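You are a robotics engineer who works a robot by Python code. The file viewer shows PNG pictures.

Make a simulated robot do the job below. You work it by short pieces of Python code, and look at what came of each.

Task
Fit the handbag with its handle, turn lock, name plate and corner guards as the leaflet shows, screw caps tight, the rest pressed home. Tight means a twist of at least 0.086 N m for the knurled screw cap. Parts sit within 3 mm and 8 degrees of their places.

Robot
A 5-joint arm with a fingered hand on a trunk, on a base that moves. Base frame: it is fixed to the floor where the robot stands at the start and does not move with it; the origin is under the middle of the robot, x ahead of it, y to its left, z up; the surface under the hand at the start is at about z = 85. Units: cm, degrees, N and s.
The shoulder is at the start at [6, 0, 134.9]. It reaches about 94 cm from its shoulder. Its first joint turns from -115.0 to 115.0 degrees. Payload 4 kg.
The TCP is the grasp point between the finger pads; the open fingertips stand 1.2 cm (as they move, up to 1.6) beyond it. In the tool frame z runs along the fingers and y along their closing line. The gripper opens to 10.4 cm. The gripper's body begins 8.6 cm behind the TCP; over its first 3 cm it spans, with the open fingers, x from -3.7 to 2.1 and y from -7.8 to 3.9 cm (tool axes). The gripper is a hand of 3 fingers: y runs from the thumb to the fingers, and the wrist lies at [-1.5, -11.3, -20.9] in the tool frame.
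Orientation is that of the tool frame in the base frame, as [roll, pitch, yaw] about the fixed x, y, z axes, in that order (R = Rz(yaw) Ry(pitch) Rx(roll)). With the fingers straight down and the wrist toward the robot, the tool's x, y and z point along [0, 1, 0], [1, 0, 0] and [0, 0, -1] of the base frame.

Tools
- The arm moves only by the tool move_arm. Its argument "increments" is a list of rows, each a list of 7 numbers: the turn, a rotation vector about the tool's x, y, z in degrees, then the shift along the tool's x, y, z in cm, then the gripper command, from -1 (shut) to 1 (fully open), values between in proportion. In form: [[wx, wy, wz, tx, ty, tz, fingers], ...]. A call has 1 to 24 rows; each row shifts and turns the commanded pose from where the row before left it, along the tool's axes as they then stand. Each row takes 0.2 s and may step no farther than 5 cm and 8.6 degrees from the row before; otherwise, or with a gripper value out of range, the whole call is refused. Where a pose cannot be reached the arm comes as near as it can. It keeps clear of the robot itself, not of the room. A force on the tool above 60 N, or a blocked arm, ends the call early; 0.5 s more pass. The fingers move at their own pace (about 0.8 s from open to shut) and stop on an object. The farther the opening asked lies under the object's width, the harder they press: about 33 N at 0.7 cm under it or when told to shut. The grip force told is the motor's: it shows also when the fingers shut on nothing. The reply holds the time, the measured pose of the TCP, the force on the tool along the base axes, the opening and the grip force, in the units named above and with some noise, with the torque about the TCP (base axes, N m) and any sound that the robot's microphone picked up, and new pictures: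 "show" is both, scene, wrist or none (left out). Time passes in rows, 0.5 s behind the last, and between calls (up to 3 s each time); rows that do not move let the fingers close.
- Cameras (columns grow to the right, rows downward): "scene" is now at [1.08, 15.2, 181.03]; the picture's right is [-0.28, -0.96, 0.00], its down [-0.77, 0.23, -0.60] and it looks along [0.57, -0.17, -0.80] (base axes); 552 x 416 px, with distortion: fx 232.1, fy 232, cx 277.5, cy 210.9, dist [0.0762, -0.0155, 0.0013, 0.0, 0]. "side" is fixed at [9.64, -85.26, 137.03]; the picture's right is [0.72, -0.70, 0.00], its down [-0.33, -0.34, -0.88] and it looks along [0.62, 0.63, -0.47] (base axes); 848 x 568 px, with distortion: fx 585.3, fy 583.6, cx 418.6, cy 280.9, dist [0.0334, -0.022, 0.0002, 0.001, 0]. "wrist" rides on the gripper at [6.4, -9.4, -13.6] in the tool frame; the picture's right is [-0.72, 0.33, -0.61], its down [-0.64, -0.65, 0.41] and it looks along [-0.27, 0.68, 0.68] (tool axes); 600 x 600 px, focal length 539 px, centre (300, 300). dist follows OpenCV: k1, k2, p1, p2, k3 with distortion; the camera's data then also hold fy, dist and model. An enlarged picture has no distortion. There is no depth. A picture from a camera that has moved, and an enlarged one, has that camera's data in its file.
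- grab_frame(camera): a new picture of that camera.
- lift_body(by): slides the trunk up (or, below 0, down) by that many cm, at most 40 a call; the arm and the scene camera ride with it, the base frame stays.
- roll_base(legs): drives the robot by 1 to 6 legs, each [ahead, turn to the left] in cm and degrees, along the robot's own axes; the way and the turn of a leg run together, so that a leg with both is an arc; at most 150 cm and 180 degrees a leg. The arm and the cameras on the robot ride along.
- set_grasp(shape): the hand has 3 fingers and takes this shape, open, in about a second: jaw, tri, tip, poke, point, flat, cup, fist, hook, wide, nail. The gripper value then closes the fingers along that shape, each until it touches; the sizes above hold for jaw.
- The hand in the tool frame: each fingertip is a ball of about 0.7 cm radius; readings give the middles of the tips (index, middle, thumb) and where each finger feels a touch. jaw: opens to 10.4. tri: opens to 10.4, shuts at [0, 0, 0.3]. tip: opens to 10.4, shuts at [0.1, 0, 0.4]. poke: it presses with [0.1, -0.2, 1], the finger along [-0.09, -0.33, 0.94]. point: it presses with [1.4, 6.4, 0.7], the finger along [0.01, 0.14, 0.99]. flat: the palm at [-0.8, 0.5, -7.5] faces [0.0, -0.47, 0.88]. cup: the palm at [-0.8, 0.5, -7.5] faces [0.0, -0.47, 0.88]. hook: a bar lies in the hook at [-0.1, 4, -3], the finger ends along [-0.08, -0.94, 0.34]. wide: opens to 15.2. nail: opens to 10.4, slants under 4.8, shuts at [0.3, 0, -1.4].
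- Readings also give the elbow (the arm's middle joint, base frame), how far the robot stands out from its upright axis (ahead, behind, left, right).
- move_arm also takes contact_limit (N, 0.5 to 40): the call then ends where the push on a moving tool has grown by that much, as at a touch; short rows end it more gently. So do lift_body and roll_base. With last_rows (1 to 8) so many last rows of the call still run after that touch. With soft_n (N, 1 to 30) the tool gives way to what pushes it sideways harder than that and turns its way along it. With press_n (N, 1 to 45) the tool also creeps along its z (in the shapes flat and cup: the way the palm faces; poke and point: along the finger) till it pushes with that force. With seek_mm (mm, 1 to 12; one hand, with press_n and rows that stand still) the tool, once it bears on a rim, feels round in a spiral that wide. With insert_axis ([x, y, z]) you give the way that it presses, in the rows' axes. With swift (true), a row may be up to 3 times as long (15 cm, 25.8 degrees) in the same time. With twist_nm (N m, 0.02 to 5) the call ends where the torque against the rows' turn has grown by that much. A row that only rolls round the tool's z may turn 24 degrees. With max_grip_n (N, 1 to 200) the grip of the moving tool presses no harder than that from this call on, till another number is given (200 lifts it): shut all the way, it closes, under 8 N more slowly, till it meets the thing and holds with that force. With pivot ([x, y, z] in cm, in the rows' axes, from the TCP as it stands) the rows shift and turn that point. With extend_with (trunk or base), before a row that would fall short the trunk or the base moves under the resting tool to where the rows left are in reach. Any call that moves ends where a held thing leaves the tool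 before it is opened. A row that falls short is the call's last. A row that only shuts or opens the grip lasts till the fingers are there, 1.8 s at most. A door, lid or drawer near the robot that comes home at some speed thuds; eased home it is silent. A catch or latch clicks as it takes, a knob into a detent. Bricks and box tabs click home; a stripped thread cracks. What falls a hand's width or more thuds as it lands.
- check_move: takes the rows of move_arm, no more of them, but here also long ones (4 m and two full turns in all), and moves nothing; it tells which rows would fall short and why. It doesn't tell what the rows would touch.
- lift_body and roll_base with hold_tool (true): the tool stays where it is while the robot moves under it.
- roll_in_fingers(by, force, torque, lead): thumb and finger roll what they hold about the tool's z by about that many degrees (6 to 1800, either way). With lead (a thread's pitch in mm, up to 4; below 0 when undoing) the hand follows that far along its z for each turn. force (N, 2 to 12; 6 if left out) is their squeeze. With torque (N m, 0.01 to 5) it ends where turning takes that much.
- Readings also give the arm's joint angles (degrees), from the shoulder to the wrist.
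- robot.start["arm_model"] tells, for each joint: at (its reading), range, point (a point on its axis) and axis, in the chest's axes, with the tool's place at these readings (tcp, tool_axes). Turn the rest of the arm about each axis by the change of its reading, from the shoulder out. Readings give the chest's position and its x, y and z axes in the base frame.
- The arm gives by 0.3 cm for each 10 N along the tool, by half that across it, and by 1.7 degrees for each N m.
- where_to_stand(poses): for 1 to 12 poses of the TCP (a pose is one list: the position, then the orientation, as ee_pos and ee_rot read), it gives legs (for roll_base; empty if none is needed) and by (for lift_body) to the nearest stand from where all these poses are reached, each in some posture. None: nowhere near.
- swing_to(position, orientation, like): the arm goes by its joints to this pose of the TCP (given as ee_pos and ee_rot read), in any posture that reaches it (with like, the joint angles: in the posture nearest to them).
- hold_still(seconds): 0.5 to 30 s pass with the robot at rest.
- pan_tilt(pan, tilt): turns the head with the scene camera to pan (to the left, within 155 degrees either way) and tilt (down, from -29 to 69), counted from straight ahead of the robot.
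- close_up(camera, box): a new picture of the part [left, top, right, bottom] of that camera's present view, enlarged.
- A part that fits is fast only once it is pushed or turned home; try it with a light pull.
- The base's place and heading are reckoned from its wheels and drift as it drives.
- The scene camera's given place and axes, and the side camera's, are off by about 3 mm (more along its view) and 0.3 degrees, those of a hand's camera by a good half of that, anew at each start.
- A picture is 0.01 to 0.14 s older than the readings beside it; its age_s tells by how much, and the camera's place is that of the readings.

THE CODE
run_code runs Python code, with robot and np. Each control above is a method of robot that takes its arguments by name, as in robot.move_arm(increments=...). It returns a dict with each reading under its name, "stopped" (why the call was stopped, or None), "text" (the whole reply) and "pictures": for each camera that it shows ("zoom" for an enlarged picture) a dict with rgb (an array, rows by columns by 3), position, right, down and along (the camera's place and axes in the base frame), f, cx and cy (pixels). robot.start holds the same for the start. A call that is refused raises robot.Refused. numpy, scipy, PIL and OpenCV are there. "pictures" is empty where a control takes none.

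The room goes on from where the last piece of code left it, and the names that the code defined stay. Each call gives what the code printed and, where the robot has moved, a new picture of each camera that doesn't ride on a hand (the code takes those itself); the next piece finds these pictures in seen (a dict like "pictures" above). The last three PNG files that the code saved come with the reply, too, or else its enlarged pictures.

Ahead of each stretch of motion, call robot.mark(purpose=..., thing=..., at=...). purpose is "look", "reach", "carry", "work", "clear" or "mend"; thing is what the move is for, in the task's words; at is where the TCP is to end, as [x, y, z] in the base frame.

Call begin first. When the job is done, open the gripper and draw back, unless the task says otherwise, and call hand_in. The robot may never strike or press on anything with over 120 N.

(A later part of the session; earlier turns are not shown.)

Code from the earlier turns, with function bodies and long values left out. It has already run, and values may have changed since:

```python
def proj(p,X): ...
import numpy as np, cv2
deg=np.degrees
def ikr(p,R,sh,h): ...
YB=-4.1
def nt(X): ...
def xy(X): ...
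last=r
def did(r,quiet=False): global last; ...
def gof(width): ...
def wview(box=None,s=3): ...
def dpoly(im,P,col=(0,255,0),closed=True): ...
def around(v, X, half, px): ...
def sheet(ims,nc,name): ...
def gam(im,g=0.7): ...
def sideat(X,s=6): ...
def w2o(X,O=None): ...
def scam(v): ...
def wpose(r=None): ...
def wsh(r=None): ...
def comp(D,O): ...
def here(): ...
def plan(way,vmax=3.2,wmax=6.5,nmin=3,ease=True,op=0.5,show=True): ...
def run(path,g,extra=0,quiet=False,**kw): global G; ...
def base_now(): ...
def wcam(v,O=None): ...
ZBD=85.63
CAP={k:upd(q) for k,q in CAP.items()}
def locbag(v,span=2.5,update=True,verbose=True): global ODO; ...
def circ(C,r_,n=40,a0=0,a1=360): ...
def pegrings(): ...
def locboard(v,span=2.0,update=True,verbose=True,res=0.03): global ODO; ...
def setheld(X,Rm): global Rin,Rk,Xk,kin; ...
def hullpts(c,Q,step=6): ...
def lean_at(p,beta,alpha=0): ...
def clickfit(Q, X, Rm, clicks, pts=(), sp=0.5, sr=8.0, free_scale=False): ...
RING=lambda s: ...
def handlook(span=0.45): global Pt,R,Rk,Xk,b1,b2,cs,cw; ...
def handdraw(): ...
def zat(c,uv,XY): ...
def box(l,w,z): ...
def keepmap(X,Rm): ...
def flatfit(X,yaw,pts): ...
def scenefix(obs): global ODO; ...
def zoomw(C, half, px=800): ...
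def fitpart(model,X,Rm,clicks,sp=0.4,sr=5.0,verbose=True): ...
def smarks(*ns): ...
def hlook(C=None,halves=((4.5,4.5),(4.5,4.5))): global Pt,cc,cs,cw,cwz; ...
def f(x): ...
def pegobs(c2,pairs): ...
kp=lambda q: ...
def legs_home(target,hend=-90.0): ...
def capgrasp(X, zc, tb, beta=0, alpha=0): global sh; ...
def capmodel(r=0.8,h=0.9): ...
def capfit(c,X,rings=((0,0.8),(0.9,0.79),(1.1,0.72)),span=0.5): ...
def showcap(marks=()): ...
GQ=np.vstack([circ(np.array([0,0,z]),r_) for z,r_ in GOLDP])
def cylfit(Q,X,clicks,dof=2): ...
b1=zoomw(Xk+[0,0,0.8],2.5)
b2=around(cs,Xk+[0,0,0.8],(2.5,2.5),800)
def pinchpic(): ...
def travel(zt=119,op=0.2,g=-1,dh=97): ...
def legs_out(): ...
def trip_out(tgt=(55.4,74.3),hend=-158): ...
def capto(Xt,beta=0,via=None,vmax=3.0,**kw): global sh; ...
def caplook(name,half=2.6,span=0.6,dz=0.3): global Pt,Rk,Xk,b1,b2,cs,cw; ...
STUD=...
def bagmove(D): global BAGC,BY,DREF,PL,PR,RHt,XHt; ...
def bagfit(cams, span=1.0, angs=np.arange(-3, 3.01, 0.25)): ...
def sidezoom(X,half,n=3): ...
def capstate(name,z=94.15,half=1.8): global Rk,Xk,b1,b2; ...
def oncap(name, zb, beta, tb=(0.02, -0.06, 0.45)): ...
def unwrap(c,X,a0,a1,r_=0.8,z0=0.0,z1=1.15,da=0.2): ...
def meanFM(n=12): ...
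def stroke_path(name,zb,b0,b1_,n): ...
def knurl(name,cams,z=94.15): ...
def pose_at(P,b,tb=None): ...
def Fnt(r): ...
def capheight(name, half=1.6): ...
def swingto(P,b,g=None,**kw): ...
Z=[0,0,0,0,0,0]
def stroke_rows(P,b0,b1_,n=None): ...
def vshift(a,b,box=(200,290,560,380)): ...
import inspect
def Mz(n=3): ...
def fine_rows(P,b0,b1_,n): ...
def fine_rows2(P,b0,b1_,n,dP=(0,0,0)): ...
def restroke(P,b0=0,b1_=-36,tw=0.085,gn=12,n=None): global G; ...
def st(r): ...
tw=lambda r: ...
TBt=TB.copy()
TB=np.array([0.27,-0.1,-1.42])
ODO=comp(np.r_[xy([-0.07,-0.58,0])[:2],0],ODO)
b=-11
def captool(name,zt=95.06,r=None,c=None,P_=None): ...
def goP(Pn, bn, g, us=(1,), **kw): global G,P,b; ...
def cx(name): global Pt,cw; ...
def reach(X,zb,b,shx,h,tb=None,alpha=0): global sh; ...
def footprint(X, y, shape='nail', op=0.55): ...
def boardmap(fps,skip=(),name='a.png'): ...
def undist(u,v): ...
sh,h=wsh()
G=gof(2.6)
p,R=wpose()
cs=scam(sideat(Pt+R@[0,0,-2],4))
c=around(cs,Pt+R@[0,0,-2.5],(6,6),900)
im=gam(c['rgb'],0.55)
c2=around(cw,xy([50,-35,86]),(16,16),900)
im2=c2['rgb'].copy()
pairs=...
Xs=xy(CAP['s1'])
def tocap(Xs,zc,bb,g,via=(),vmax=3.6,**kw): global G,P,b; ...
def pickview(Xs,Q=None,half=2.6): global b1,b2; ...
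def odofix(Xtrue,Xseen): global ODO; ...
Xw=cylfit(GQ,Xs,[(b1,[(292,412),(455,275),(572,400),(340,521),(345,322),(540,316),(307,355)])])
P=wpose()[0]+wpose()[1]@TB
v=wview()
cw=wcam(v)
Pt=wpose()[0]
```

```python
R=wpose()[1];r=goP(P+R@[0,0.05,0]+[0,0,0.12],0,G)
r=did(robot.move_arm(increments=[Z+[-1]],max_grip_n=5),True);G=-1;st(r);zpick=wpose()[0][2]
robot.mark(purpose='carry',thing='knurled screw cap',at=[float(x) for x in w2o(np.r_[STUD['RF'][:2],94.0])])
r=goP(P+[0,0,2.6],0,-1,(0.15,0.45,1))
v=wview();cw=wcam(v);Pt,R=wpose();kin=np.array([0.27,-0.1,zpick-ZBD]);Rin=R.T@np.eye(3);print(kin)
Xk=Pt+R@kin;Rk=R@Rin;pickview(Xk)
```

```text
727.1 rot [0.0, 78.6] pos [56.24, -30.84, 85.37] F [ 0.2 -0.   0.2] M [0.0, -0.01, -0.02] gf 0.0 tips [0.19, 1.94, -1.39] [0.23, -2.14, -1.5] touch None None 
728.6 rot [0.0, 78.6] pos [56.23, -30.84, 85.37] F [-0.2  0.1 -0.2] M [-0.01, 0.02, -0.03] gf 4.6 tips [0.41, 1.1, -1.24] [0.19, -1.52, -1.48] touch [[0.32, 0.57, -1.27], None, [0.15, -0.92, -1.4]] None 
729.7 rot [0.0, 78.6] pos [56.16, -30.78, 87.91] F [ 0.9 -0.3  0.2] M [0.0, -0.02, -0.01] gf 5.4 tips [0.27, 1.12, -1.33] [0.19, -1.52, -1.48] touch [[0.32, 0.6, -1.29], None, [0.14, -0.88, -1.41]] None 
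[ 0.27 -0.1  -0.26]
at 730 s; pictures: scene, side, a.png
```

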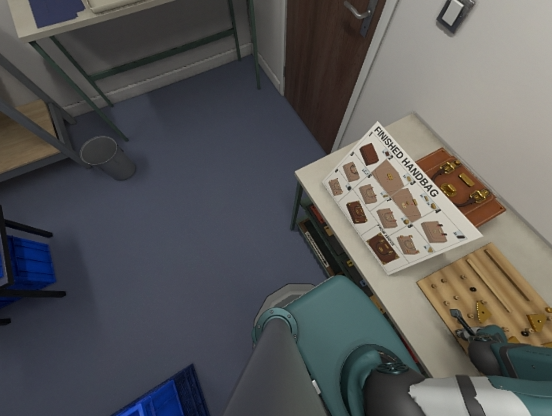

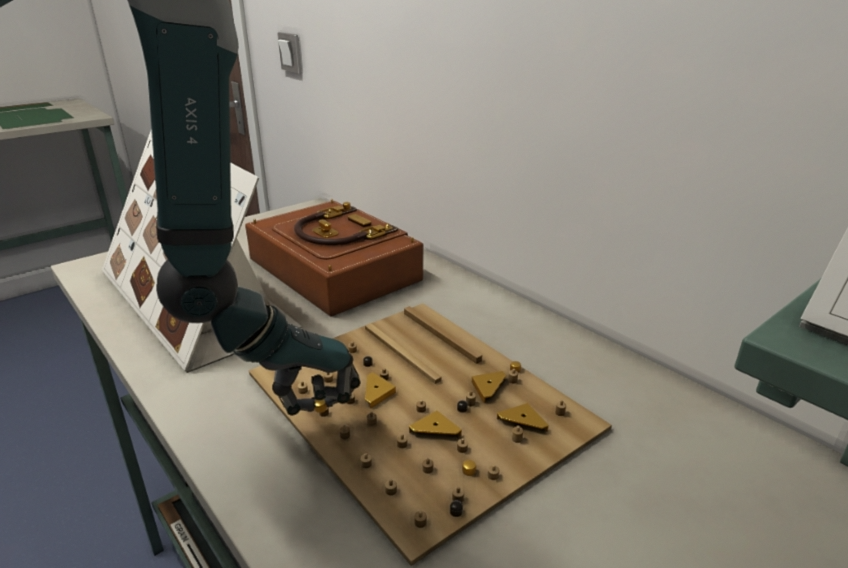

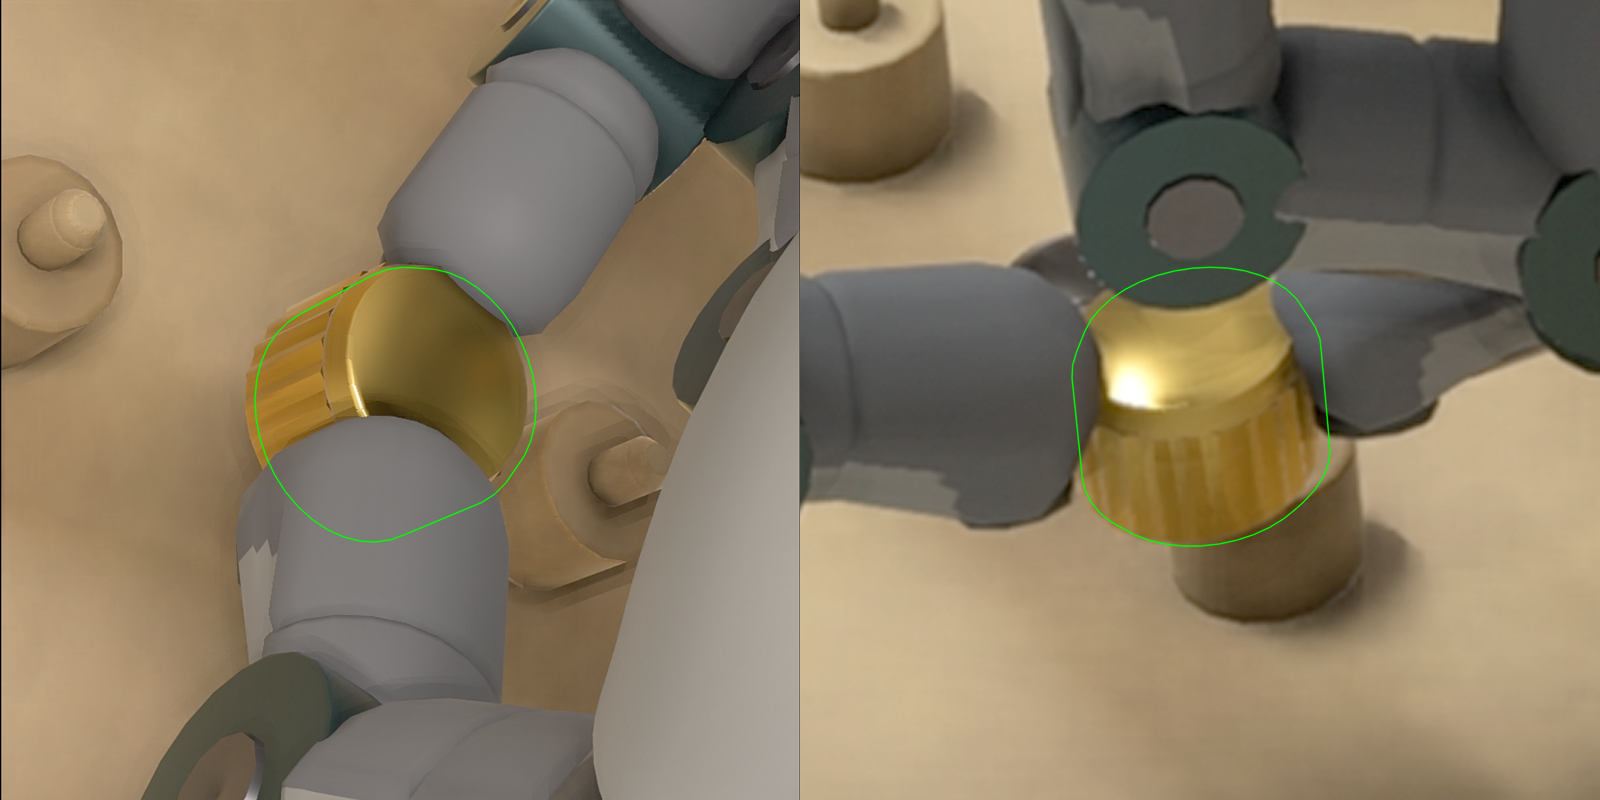

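```python
def capto(Xt,beta=0,via=(),vmax=3.4,go=True,**kw):
    global sh,P,b
    sh=wsh()[0];p=Xt.copy()
    for i in range(3): R,th,ro,y=lean_at(p,beta);p=Xt-R@kin
    print('closing',round(y-YB,1),'D',ikr(p,R,*wsh())['D'].round(1))
    path=plan([(xy(q),th,ro) for q in via]+[(p+[0,0,1.2],th,ro),(p,th,ro)],vmax=vmax,op=0.2)
    if go: P=p+R@TB;b=beta;return run(path,-1,**kw)
kin=kin+[0.05,0.0,0]
Xt=np.r_[STUD['RF'][:2],95.25];capto(Xt,0,[(56,-29,96),(68,-19,98.5),(73,-6,97.5)],go=False)
```

```text
closing 14.5 D 59.6
rows 18 clear {'fore': 7.0, 'upper': 24.0, 'hand': 9.9, 'cam': 6.1, 'tip': 21.9, 'fing': 18.2} qmin [-13.  40.  75. -42.   0.  33.] qmax [ 20.4  61.  136.1   7.9   0.   59.6]
at 730 s; pictures: none, as the robot has not moved
```

```python
r=capto(Xt,0,[(56,-29,96),(68,-19,98.5),(73,-6,97.5)]);st(r)
caplook('RF',2.4,1.2)
```

```text
closing 14.5 D 59.6
rows 18 clear {'fore': 7.0, 'upper': 24.0, 'hand': 9.9, 'cam': 6.1, 'tip': 21.9, 'fing': 18.2} qmin [-13.  40.  75. -42.   0.  33.] qmax [ 20.4  61.  136.1   7.9   0.   59.6]
t 733.9 pos [81.89, 3.83, 94.79] rot [179.8, 0.0, 112.8] F [0.1, 0.5, -0.7] M [0.03, -0.01, 0.02] w 1.0 gf 4.8 stop None
  q [-13.1, 61.4, 0.0, 75.2, 0.0, 6.2, 0.0] base [11.68, -25.78, 9.6] chest [11.85, -25.58, 125.92] 9.59 tips [[0.35, 1.11, -1.39], [-0.78, -0.21, -5.71], [0.19, -1.52, -1.48]] {'touch': [[0.38, 0.63, -1.22], None, [0.4, -0.91, -1.47]], "joints allow a turn about the tool's z of": [0.0, 0.0], 'stops so far': 3}
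  nt [73.94 -1.83 94.81] err [-0.08  0.22 -0.18] rot err [ 0.04 -0.2   0.23]
733.9 rot [0.0, 112.8] pos [81.89, 3.83, 94.79] F [ 0.2  0.5 -0.7] M [0.03, -0.01, 0.02] gf 4.8 tips [0.35, 1.11, -1.39] [0.19, -1.52, -1.48] touch [[0.38, 0.63, -1.22], None, [0.4, -0.91, -1.47]] None 
locbag n 51 of 102 rms 0.013 shift [ 0.25 -0.42  0.11] rot [ 0.02 -0.04 -0.62]
cap at [74.02 -1.96 95.17] stud [73.82 -1.81 94.71] tilt [-0.01 -0.    1.  ]
at 734 s; pictures: scene, side, a.png
```

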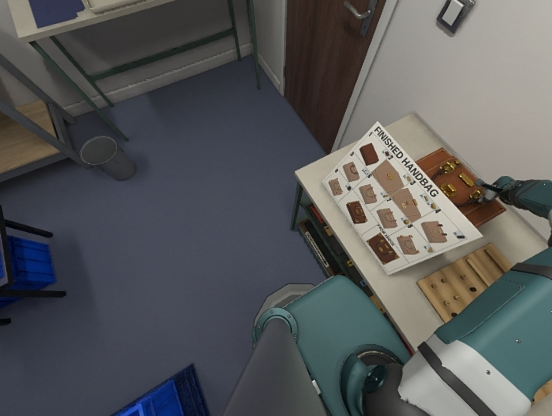

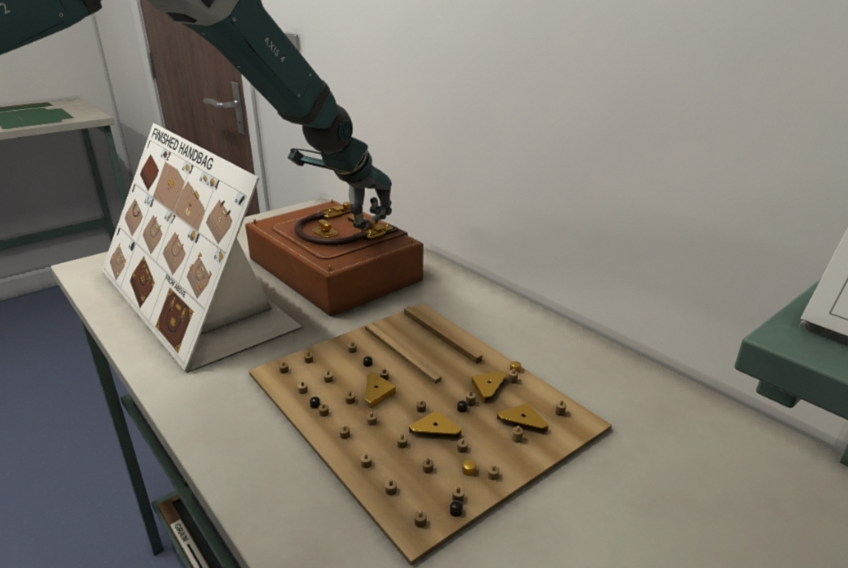

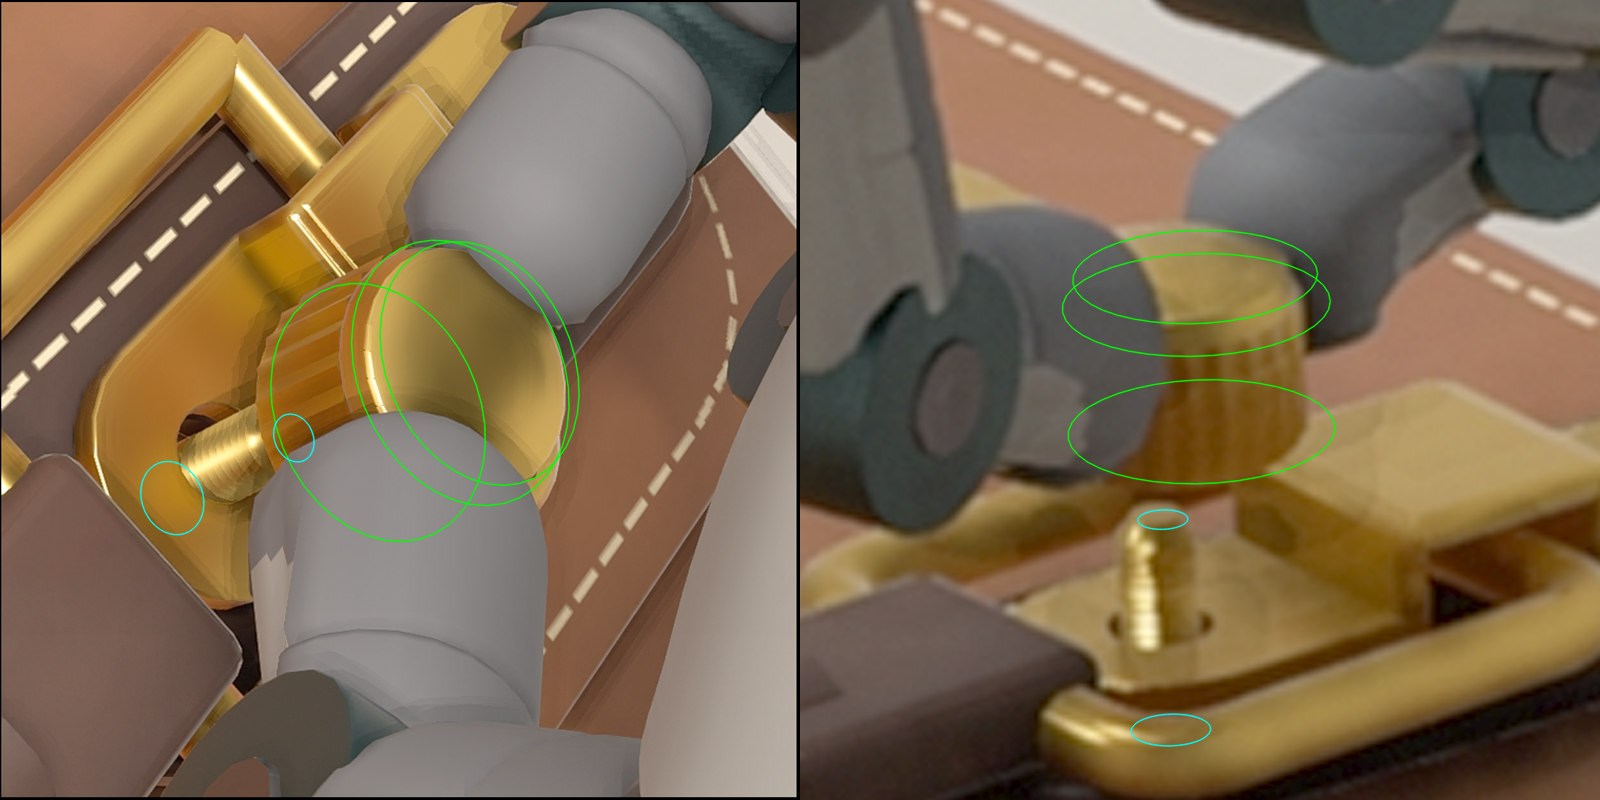

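```python
def studQ(z0=93.97,z1=94.55,r_=0.225): return np.vstack([circ(np.array([0,0,z]),r_) for z in (z0,z1)])
SQ=studQ();X_=np.r_[STUD['RF'][:2],0]
Xst=cylfit(SQ,X_,[(b1,[(197,433),(232,410),(240,498),(260,484)]),(b2,[(320,600),(320,555),(395,560),(396,605)])])
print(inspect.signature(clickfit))
Xf=cylfit(GQ,Xk,[(b1,[(257,385),(272,318),(330,283),(420,247),(566,405),(556,478)]),(b2,[(508,400),(503,320),(380,495),(460,478),(400,222)])],3)
print(nt(Xst-Xf))
ims=[]
for c in (b1,b2):
    im=gam(c['rgb'],0.62);dpoly(im,hullpts(c,GQ+Xf)[2],(0,255,0));dpoly(im,hullpts(c,SQ+Xst)[2],(0,255,255));ims.append(im)
sheet(ims,2,'a.png')
```

```text
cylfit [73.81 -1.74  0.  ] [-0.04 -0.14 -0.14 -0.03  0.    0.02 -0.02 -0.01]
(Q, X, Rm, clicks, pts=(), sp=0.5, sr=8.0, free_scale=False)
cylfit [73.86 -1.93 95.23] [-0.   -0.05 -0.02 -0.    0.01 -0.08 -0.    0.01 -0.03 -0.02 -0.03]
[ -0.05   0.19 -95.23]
at 734 s; pictures: a.png
```

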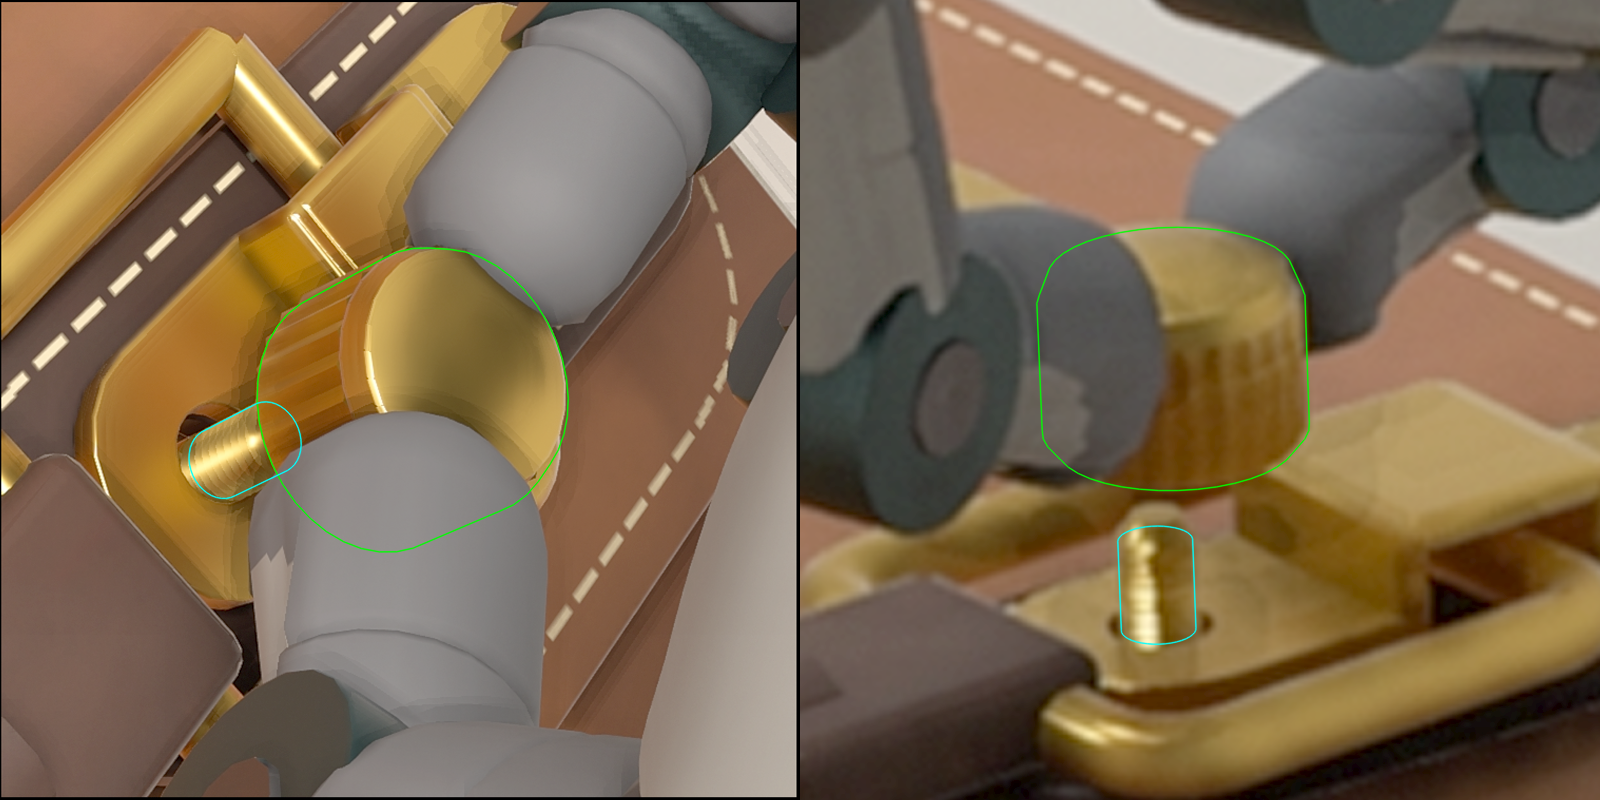

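```python
STUD['RF'][:2]=(Xst[:2]+STUD['RF'][:2])/2;setheld(Xf,np.eye(3));print(kin)
def resync():
    global P,b,sh
    p,R=wpose();P=p+R@TB;b=-deg(np.arcsin(R[2,0]));sh=wsh()[0]
resync();d=Xst-Xf;d[2]=-0.35
r=goP(P+d,b,-1,(0.5,1))
def alignview(name,half=2.0):
    global cw,Pt,Xk,b1,b2
    v=wview();cw,Pt=locbag(v,1.0);R=wpose()[1];Xk=Pt+R@kin;print('cap',nt(Xk),'stud',nt(STUD[name]))
    b1=zoomw(Xk+[0,0,0.2],half);b2=sidezoom(Xk+[0,0,0.2],half);ims=[]
    for c in (b1,b2):
        im=gam(c['rgb'],0.62);dpoly(im,hullpts(c,GQ+Xk)[2],(0,255,0));dpoly(im,hullpts(c,SQ+np.r_[STUD[name][:2],0])[2],(0,255,255));ims.append(im)
    sheet(ims,2,'a.png')
alignview('RF')
```

```text
[ 0.39 -0.25 -0.31]
734.6 rot [-0.1, 112.8] pos [81.68, 4.02, 94.55] F [-0.5 -0.7 -0.2] M [-0.02, -0.01, -0.02] gf 5.4 tips [0.35, 1.11, -1.39] [0.19, -1.52, -1.48] touch [[0.31, 0.61, -1.27], None, [0.36, -0.96, -1.41]] None 
locbag n 46 of 104 rms 0.01 shift [0.09 0.02 0.11] rot [ 0.03 -0.03  0.04]
cap [73.85 -1.73 94.99] stud [73.83 -1.75 94.71]
at 735 s; pictures: scene, side, a.png
```

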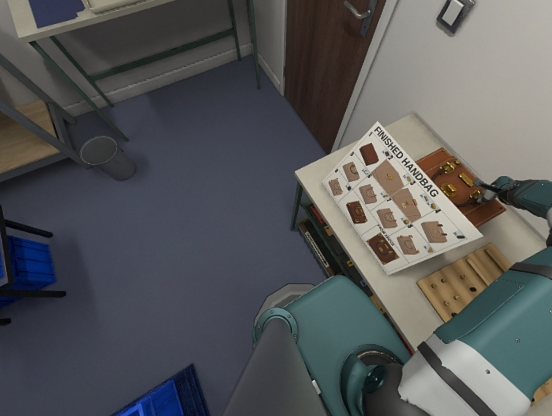

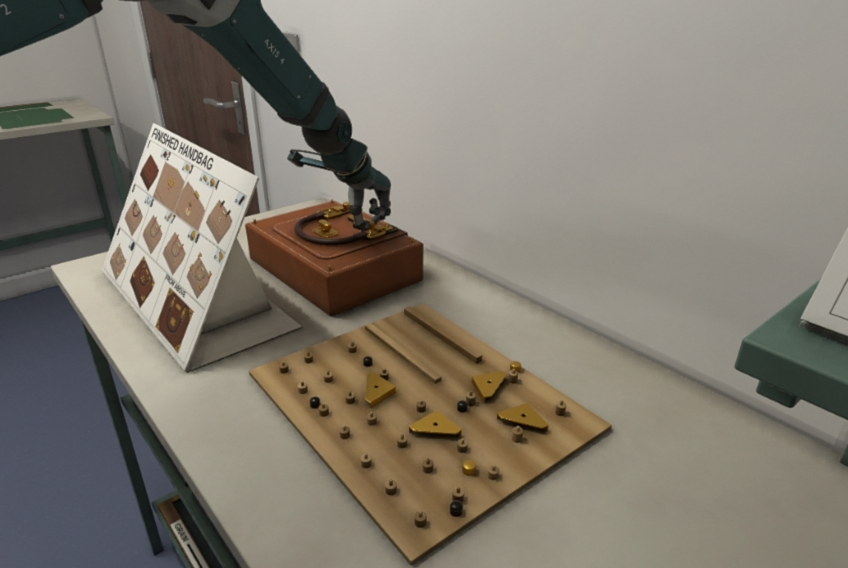

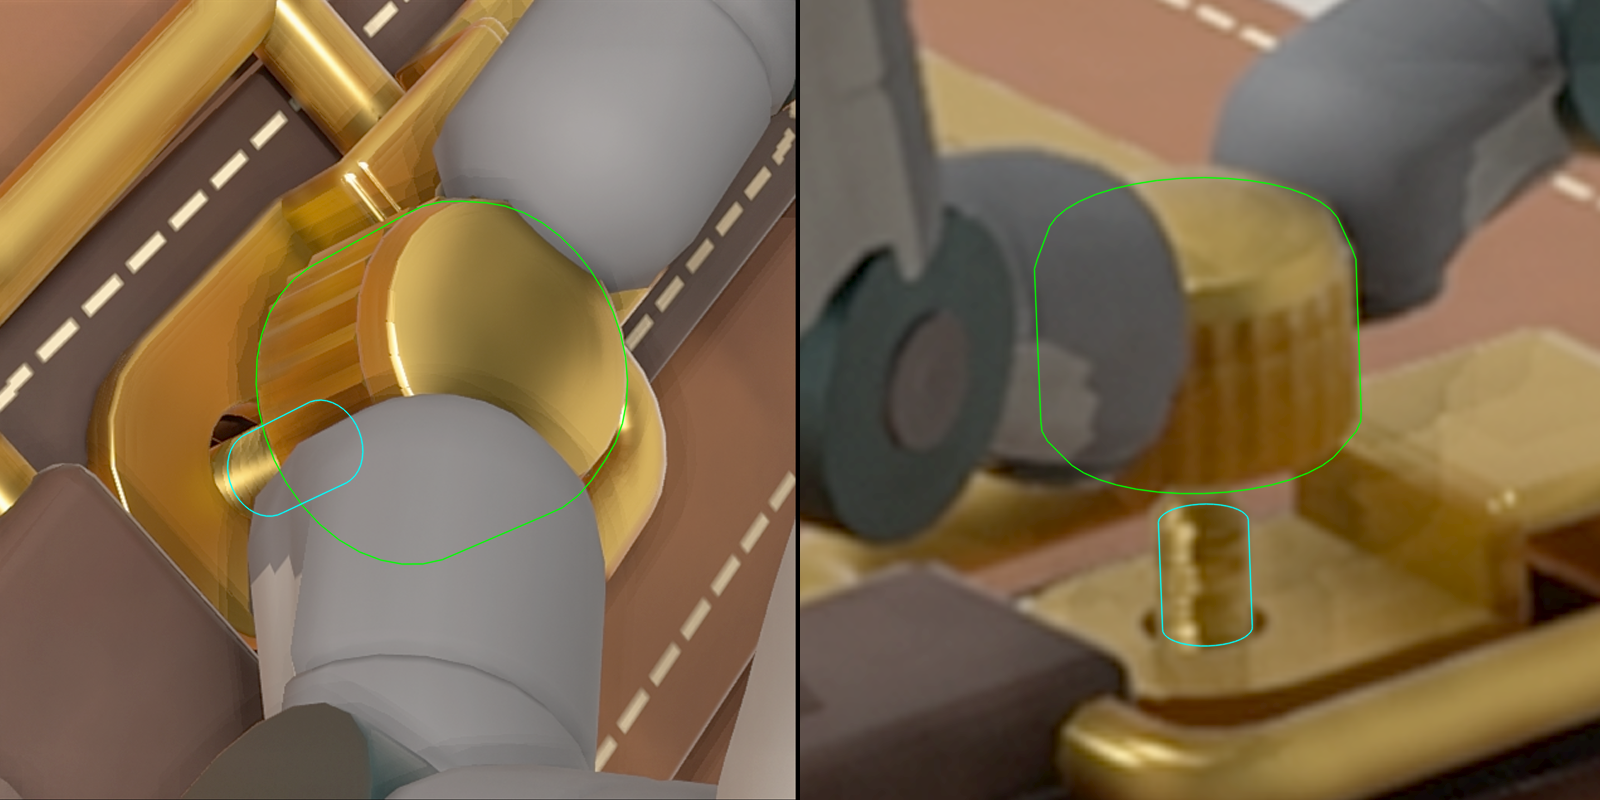

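```python
r=goP(P+xy([-0.03,-0.01,-0.95]),b,-1,(0.15,0.3,0.42,0.54,0.66,0.78,0.89,1),contact_limit=1.5);alignview('RF',2.6)
```

```text
736.8 rot [0.0, 112.7] pos [81.7, 4.01, 93.9] F [-1.1 -0.1  0.8] M [0.0, -0.04, 0.0] gf 4.9 tips [0.29, 1.09, -1.33] [0.33, -1.5, -1.48] touch [[0.43, 0.96, -1.12], None, [0.29, -0.98, -1.33]] stopped in row 8: the force on the tool changed by as much as was asked; the commanded pose now lies on the row's line, as far along as the tool got 
locbag n 39 of 99 rms 0.011 shift [-0.05 -0.03  0.03] rot [ 0.02 -0.01 -0.07]
cap [73.79 -1.77 94.25] stud [73.83 -1.75 94.71]
at 737 s; pictures: scene, side, a.png
```

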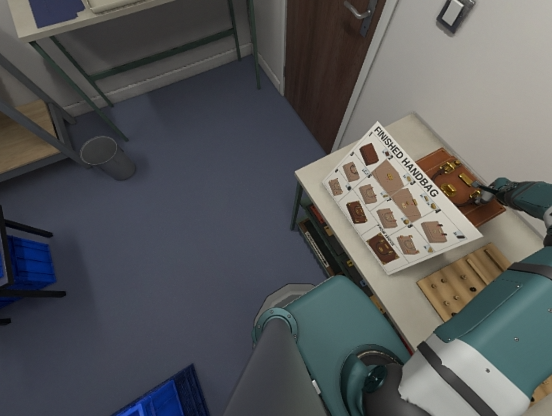

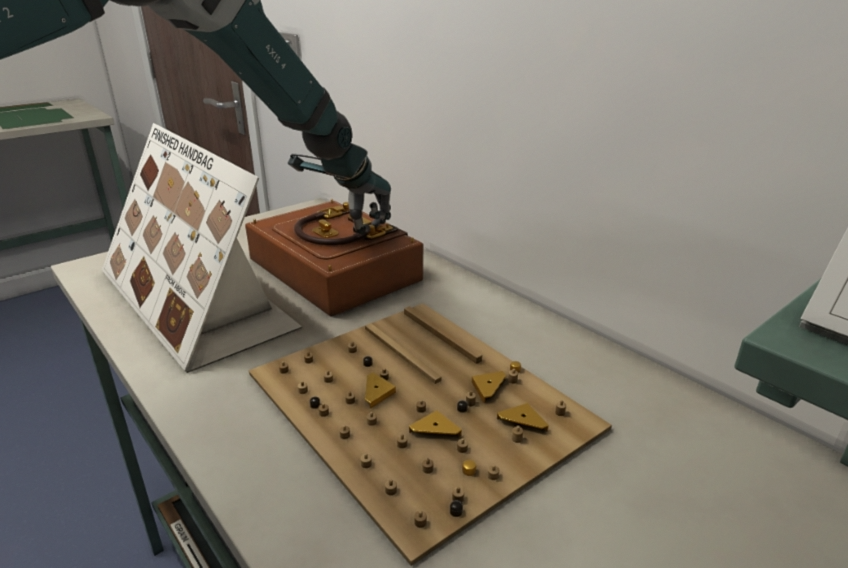

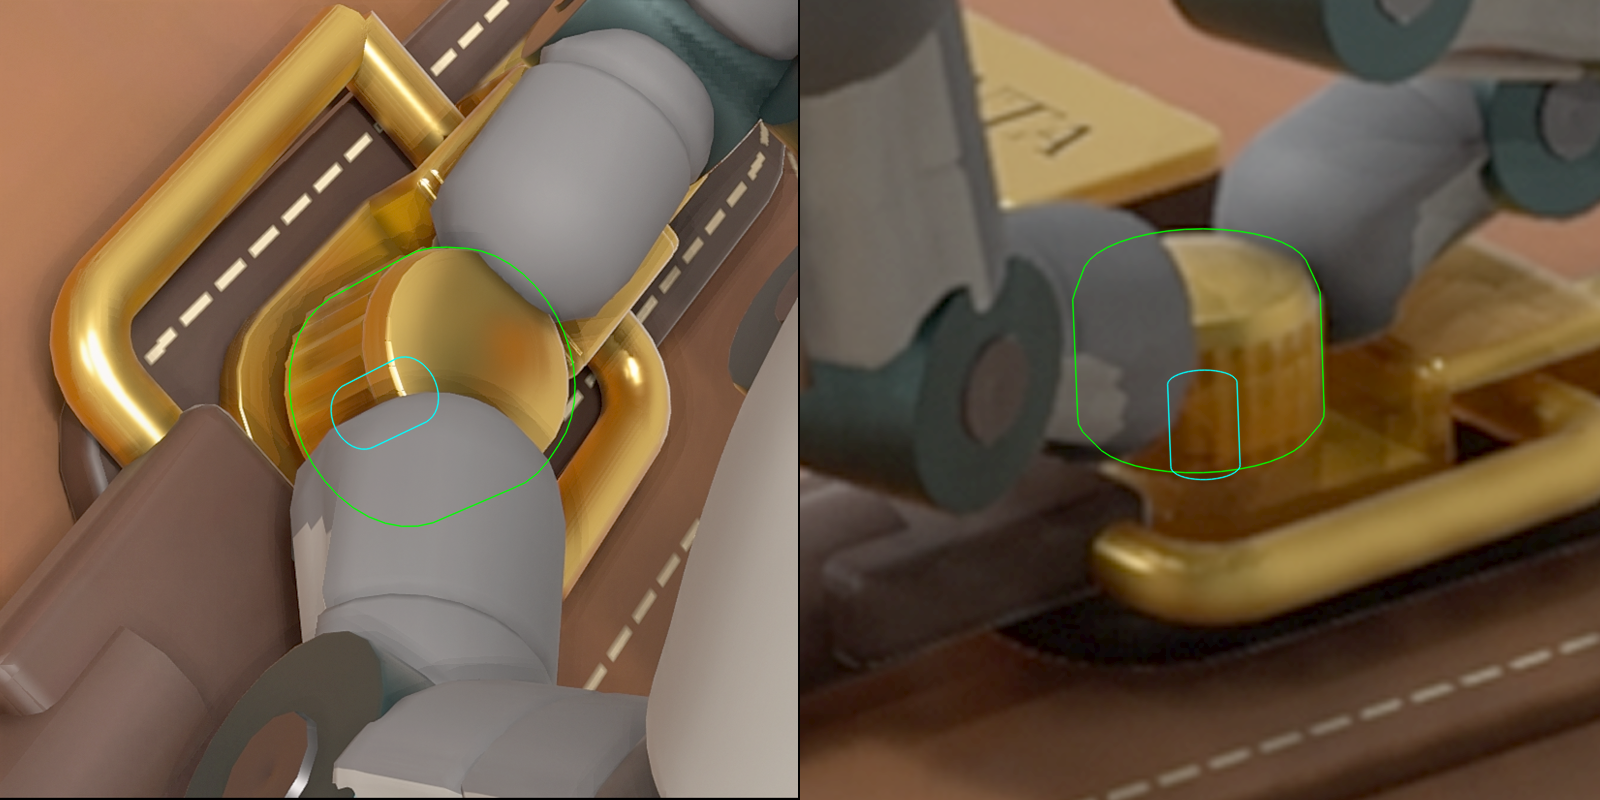

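```python
robot.mark(purpose='clear',thing='knurled screw cap',at=[float(x) for x in np.array(last['ee_pos'])+[0,0,5]])
G=gof(2.1);p,R=wpose();r=did(robot.move_arm(increments=[Z+[G]]),True);st(r)
p,th,ro=here();TBn=TB.copy();TB=TBt.copy()
Xs=xy(CAP['s2']);Xs[2]=ZBD;pe,the,roe,y=capgrasp(Xs,12,TB,30);print(y)
path=plan([(p+[0,0,2.5],th,ro),(xy([71,-14,100]),th,ro),(xy([62,-34,100]),(th+the)/2,(ro+roe)/2),(pe,the,roe)],vmax=3.8,op=0.3);r=run(path,G)
r=did(robot.set_grasp(shape='tip'),True);G=1
c=sidezoom(np.r_[STUD['RF'][:2],94.65],2.0);im=gam(c['rgb'],0.62);dpoly(im,hullpts(c,GQ+np.r_[STUD['RF'][:2],94.16])[2],(0,255,0))
v=wview();cw,Pt=locboard(v,1.5);c2=zoomw(Xs+[0,0,0.6],5);im2=gam(c2['rgb'],0.7);dpoly(im2,hullpts(c2,GQ+Xs)[2],(0,255,0));sheet([im,im2],2,'a.png')
```

```text
737.7 rot [0.0, 112.7] pos [81.69, 3.93, 93.85] F [-0.1  0.2  0.3] M [0.0, 0.02, 0.0] gf 0.0 tips [0.24, 1.66, -1.43] [0.33, -1.88, -1.48] touch [[0.53, 1.24, -0.61], None, None] None 
2.6339972404874485
rows 17 clear {'fore': 7.4, 'upper': 24.5, 'hand': 10.7, 'cam': 7.4, 'tip': 22.3, 'fing': 18.2} qmin [-13.  38.  76. -27. -44.  41.] qmax [ 31.8  60.1 120.4   7.6   0.1  59.3]
t 741.6 pos [67.91, -46.4, 98.22] rot [-179.7, 30.0, 101.8] F [0.6, 1.5, -0.6] M [0.0, 0.01, -0.02] w 2.1 gf 0.0 stop None
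  q [31.7, 40.5, 0.0, 120.1, 0.0, -26.6, -44.1] base [11.68, -25.78, 9.6] chest [11.85, -25.6, 125.92] 9.59 tips [[0.2, 1.79, -1.23], [-0.94, -0.35, -4.72], [0.33, -1.88, -1.48]] {"joints allow a turn about the tool's z of": [0.0, 0.0], 'stops so far': 3}
  nt [ 52.81 -49.82  98.2 ] err [0.21 0.   0.19] rot err [-0.02  0.29  0.32]
locboard n 6 of 7 rms 0.014 shift [0.09 0.09 0.04] rot [-0.   -0.02  0.07]
at 749 s; pictures: scene, side, a.png
```

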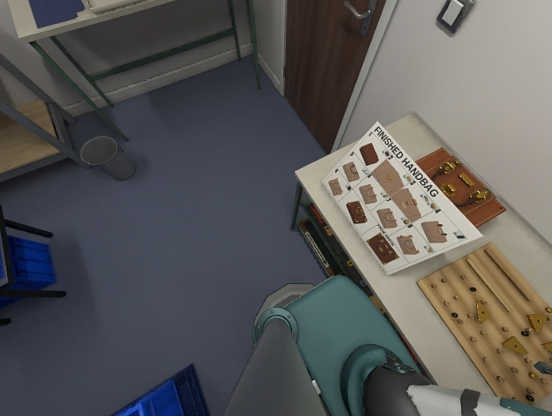

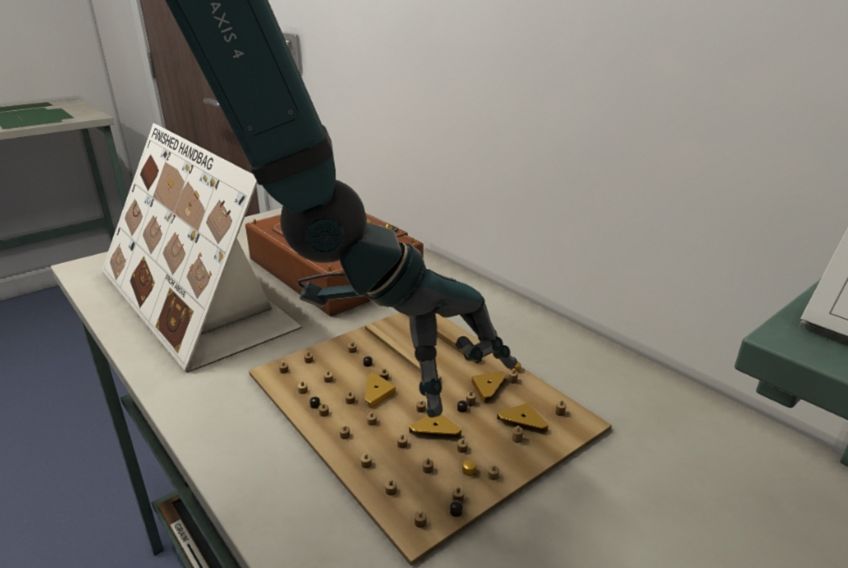

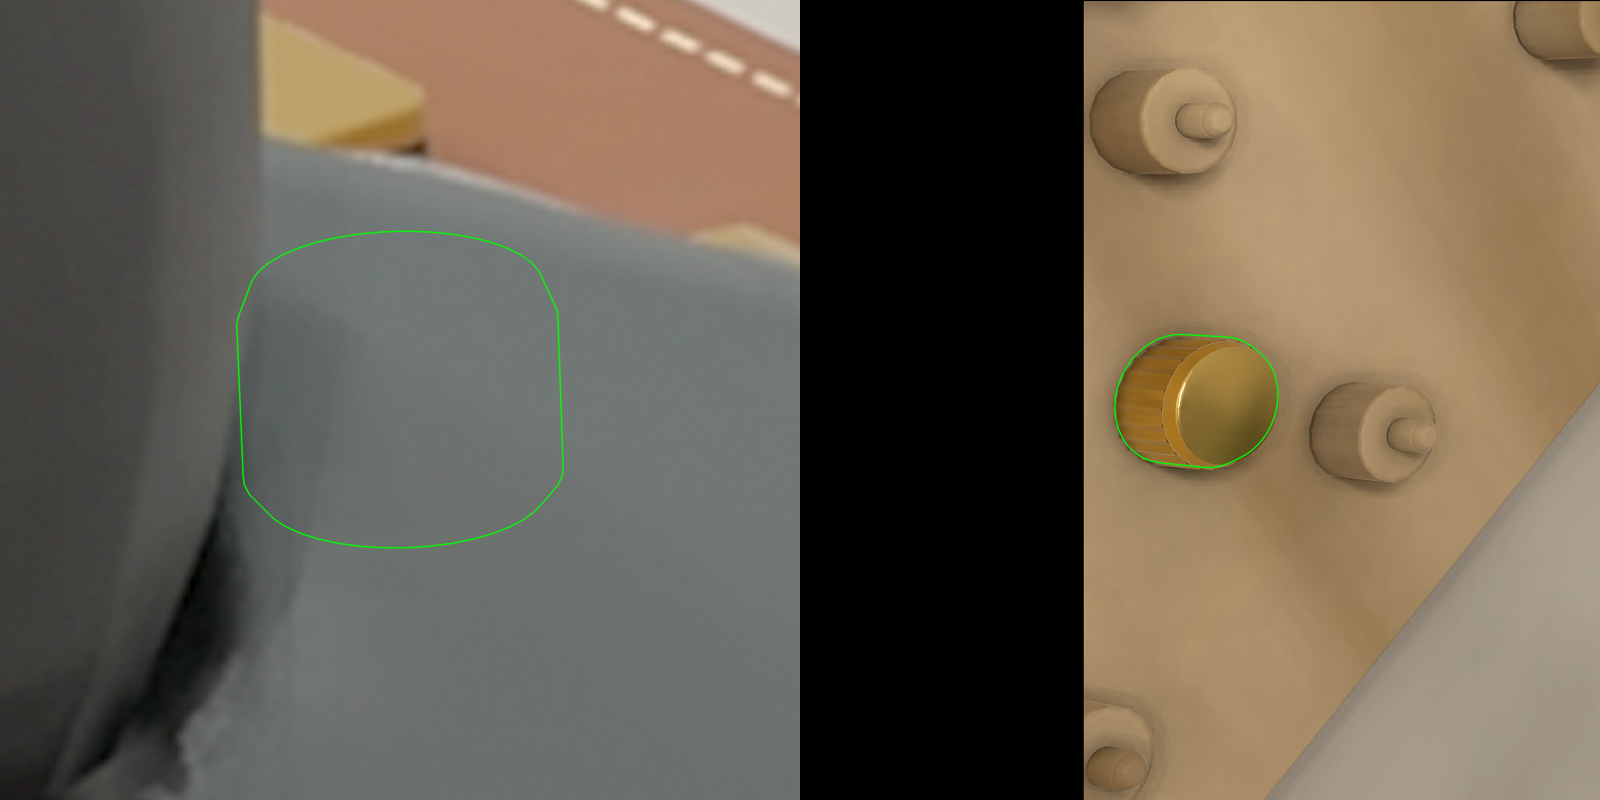

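```python
robot.mark(purpose='reach',thing='knurled screw cap',at=[float(x) for x in w2o(Xs+[0,0,1.4])])
r=tocap(Xs,2.8,30,gof(2.4),vmax=2.4)
v=wview();cw,Pt=locboard(v,1.0);pickview(Xs);print(nt(Pt+wpose()[1]@TB))
```

```text
closing 2.6
rows 5 clear {'fore': 27.4, 'upper': 35.6, 'hand': 28.3, 'cam': 25.7, 'tip': 40.6, 'fing': 36.2} qmin [ 32.  42. 114. -36. -44.  41.] qmax [ 31.9  55.4 119.5 -27.6 -43.8  43.9]
t 751.6 pos [67.53, -46.44, 88.87] rot [179.9, 30.1, 101.2] F [-0.2, 0.3, 0.4] M [0.01, -0.05, 0.0] w 2.21 gf 0.1 stop None
  q [31.9, 55.4, 0.0, 114.7, 0.0, -36.4, -43.8] base [11.68, -25.78, 9.6] chest [11.86, -25.6, 125.92] 9.59 tips [[-0.04, 1.85, 0.36], [-0.9, -0.4, -4.83], [0.05, -1.9, 0.33]] {"joints allow a turn about the tool's z of": [0.0, 0.0], 'stops so far': 3}
  nt [ 52.56 -49.73  88.92] err [-0.04  0.09  0.12] rot err [-0.06 -0.07  0.03]
locboard n 10 of 10 rms 0.028 shift [-0.   -0.06  0.09] rot [-0.03 -0.04  0.04]
[ 52.52 -49.98  88.64]
at 752 s; pictures: scene, side, a.png
```

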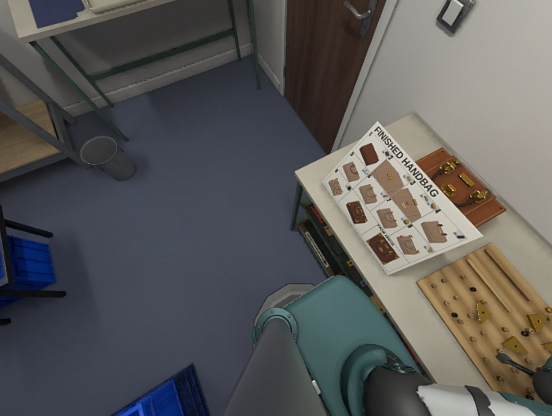

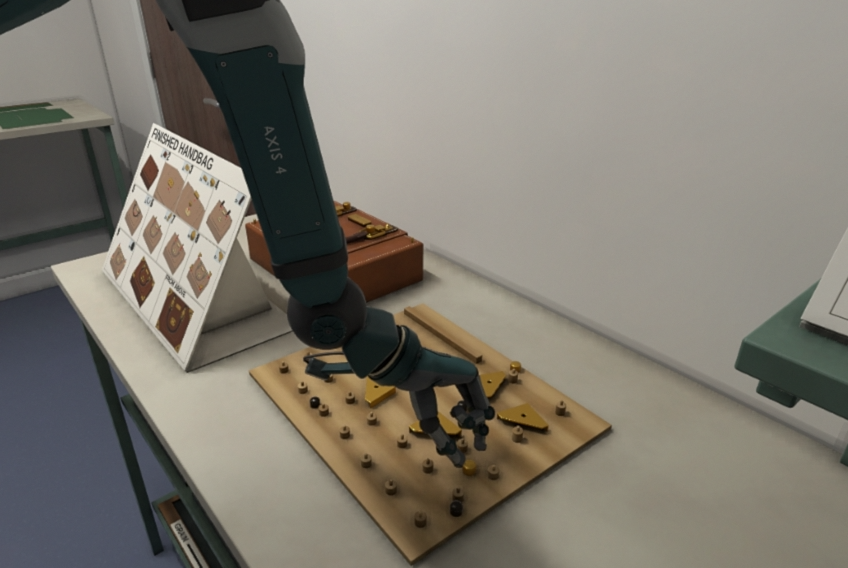

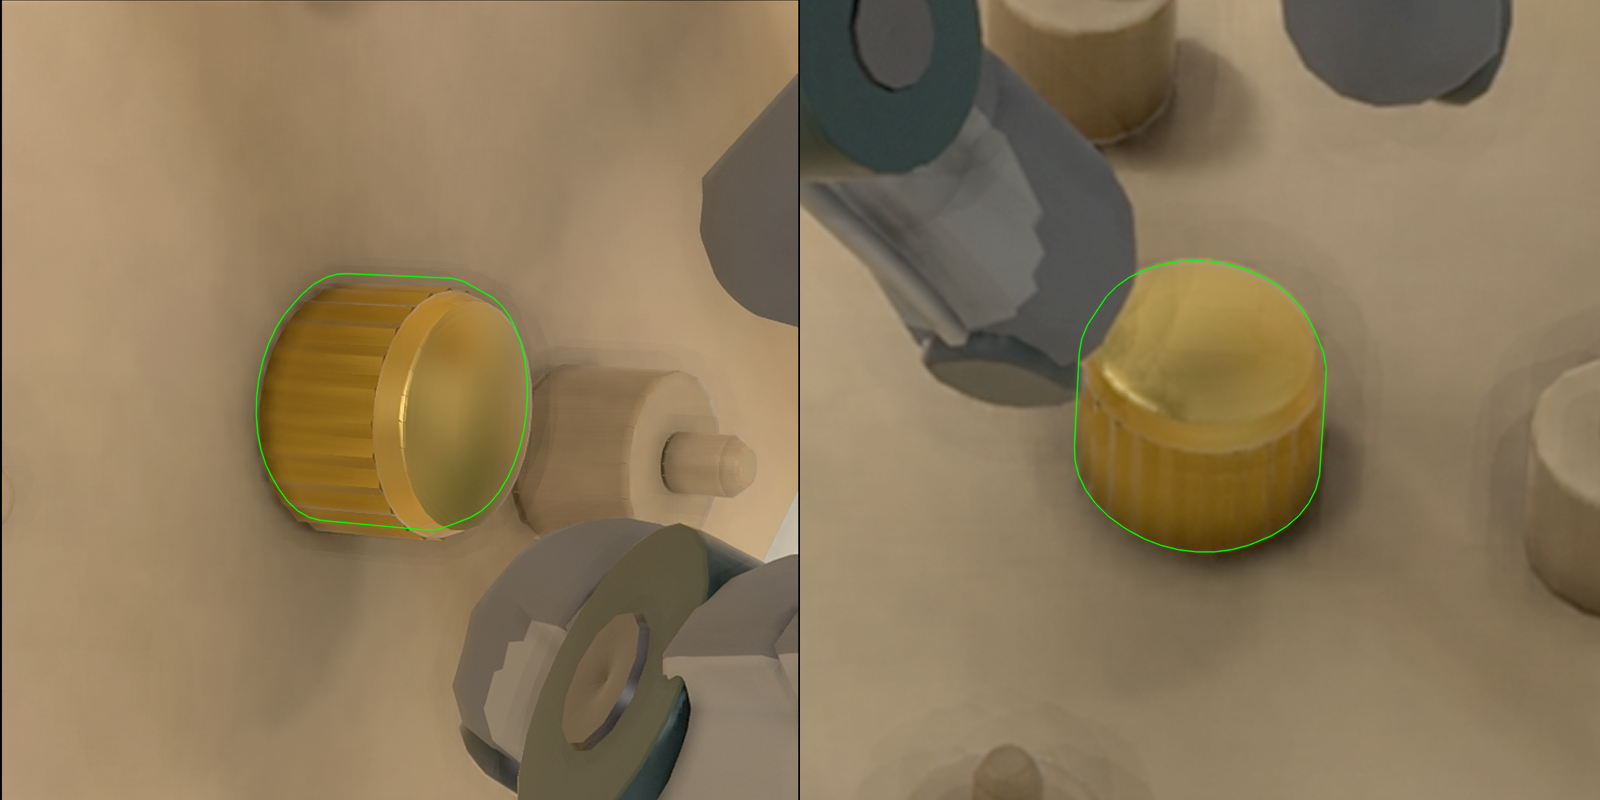

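```python
Xw=cylfit(GQ,Xs,[(b1,[(261,410),(350,284),(532,415),(425,540),(320,530),(445,288)])]);off=Pt-wpose()[0];resync()
r=goP(Xw-off+[0,0,0.97],30,G,(0.15,0.35,0.55,0.72,0.85,0.94,1),contact_limit=1.2)
if r['stopped']: r=goP(P+[0,0,0.03],b,G)
v=wview();cw,Pt=locboard(v,1.0);R=wpose()[1];print(R.T@(Xw+[0,0,1.0]-Pt),nt(Pt+R@TB));pickview(Xs)
```

```text
cylfit [ 52.55 -50.11  85.63] [-0.   -0.   -0.01 -0.   -0.01 -0.  ]
753.5 rot [30.1, 101.3] pos [67.53, -46.69, 87.09] F [ 0.1  0.1 -0.2] M [-0.02, 0.01, -0.02] gf 0.0 tips [-0.04, 1.85, 0.36] [0.05, -2.03, 0.28] touch None stopped in row 7: the force on the tool changed by as much as was asked; the commanded pose now lies on the row's line, as far along as the tool got 
754.1 rot [30.1, 101.3] pos [67.54, -46.68, 87.08] F [ 0.3 -0.2  0.9] M [-0.01, 0.05, -0.02] gf 0.1 tips [-0.05, 1.96, 0.44] [0.05, -2.03, 0.28] touch None None 
locboard n 9 of 9 rms 0.028 shift [0.04 0.04 0.01] rot [ 0.01 -0.02  0.05]
[ 0.15 -0.06  0.46] [ 52.57 -50.19  86.73]
at 754 s; pictures: scene, side, a.png
```

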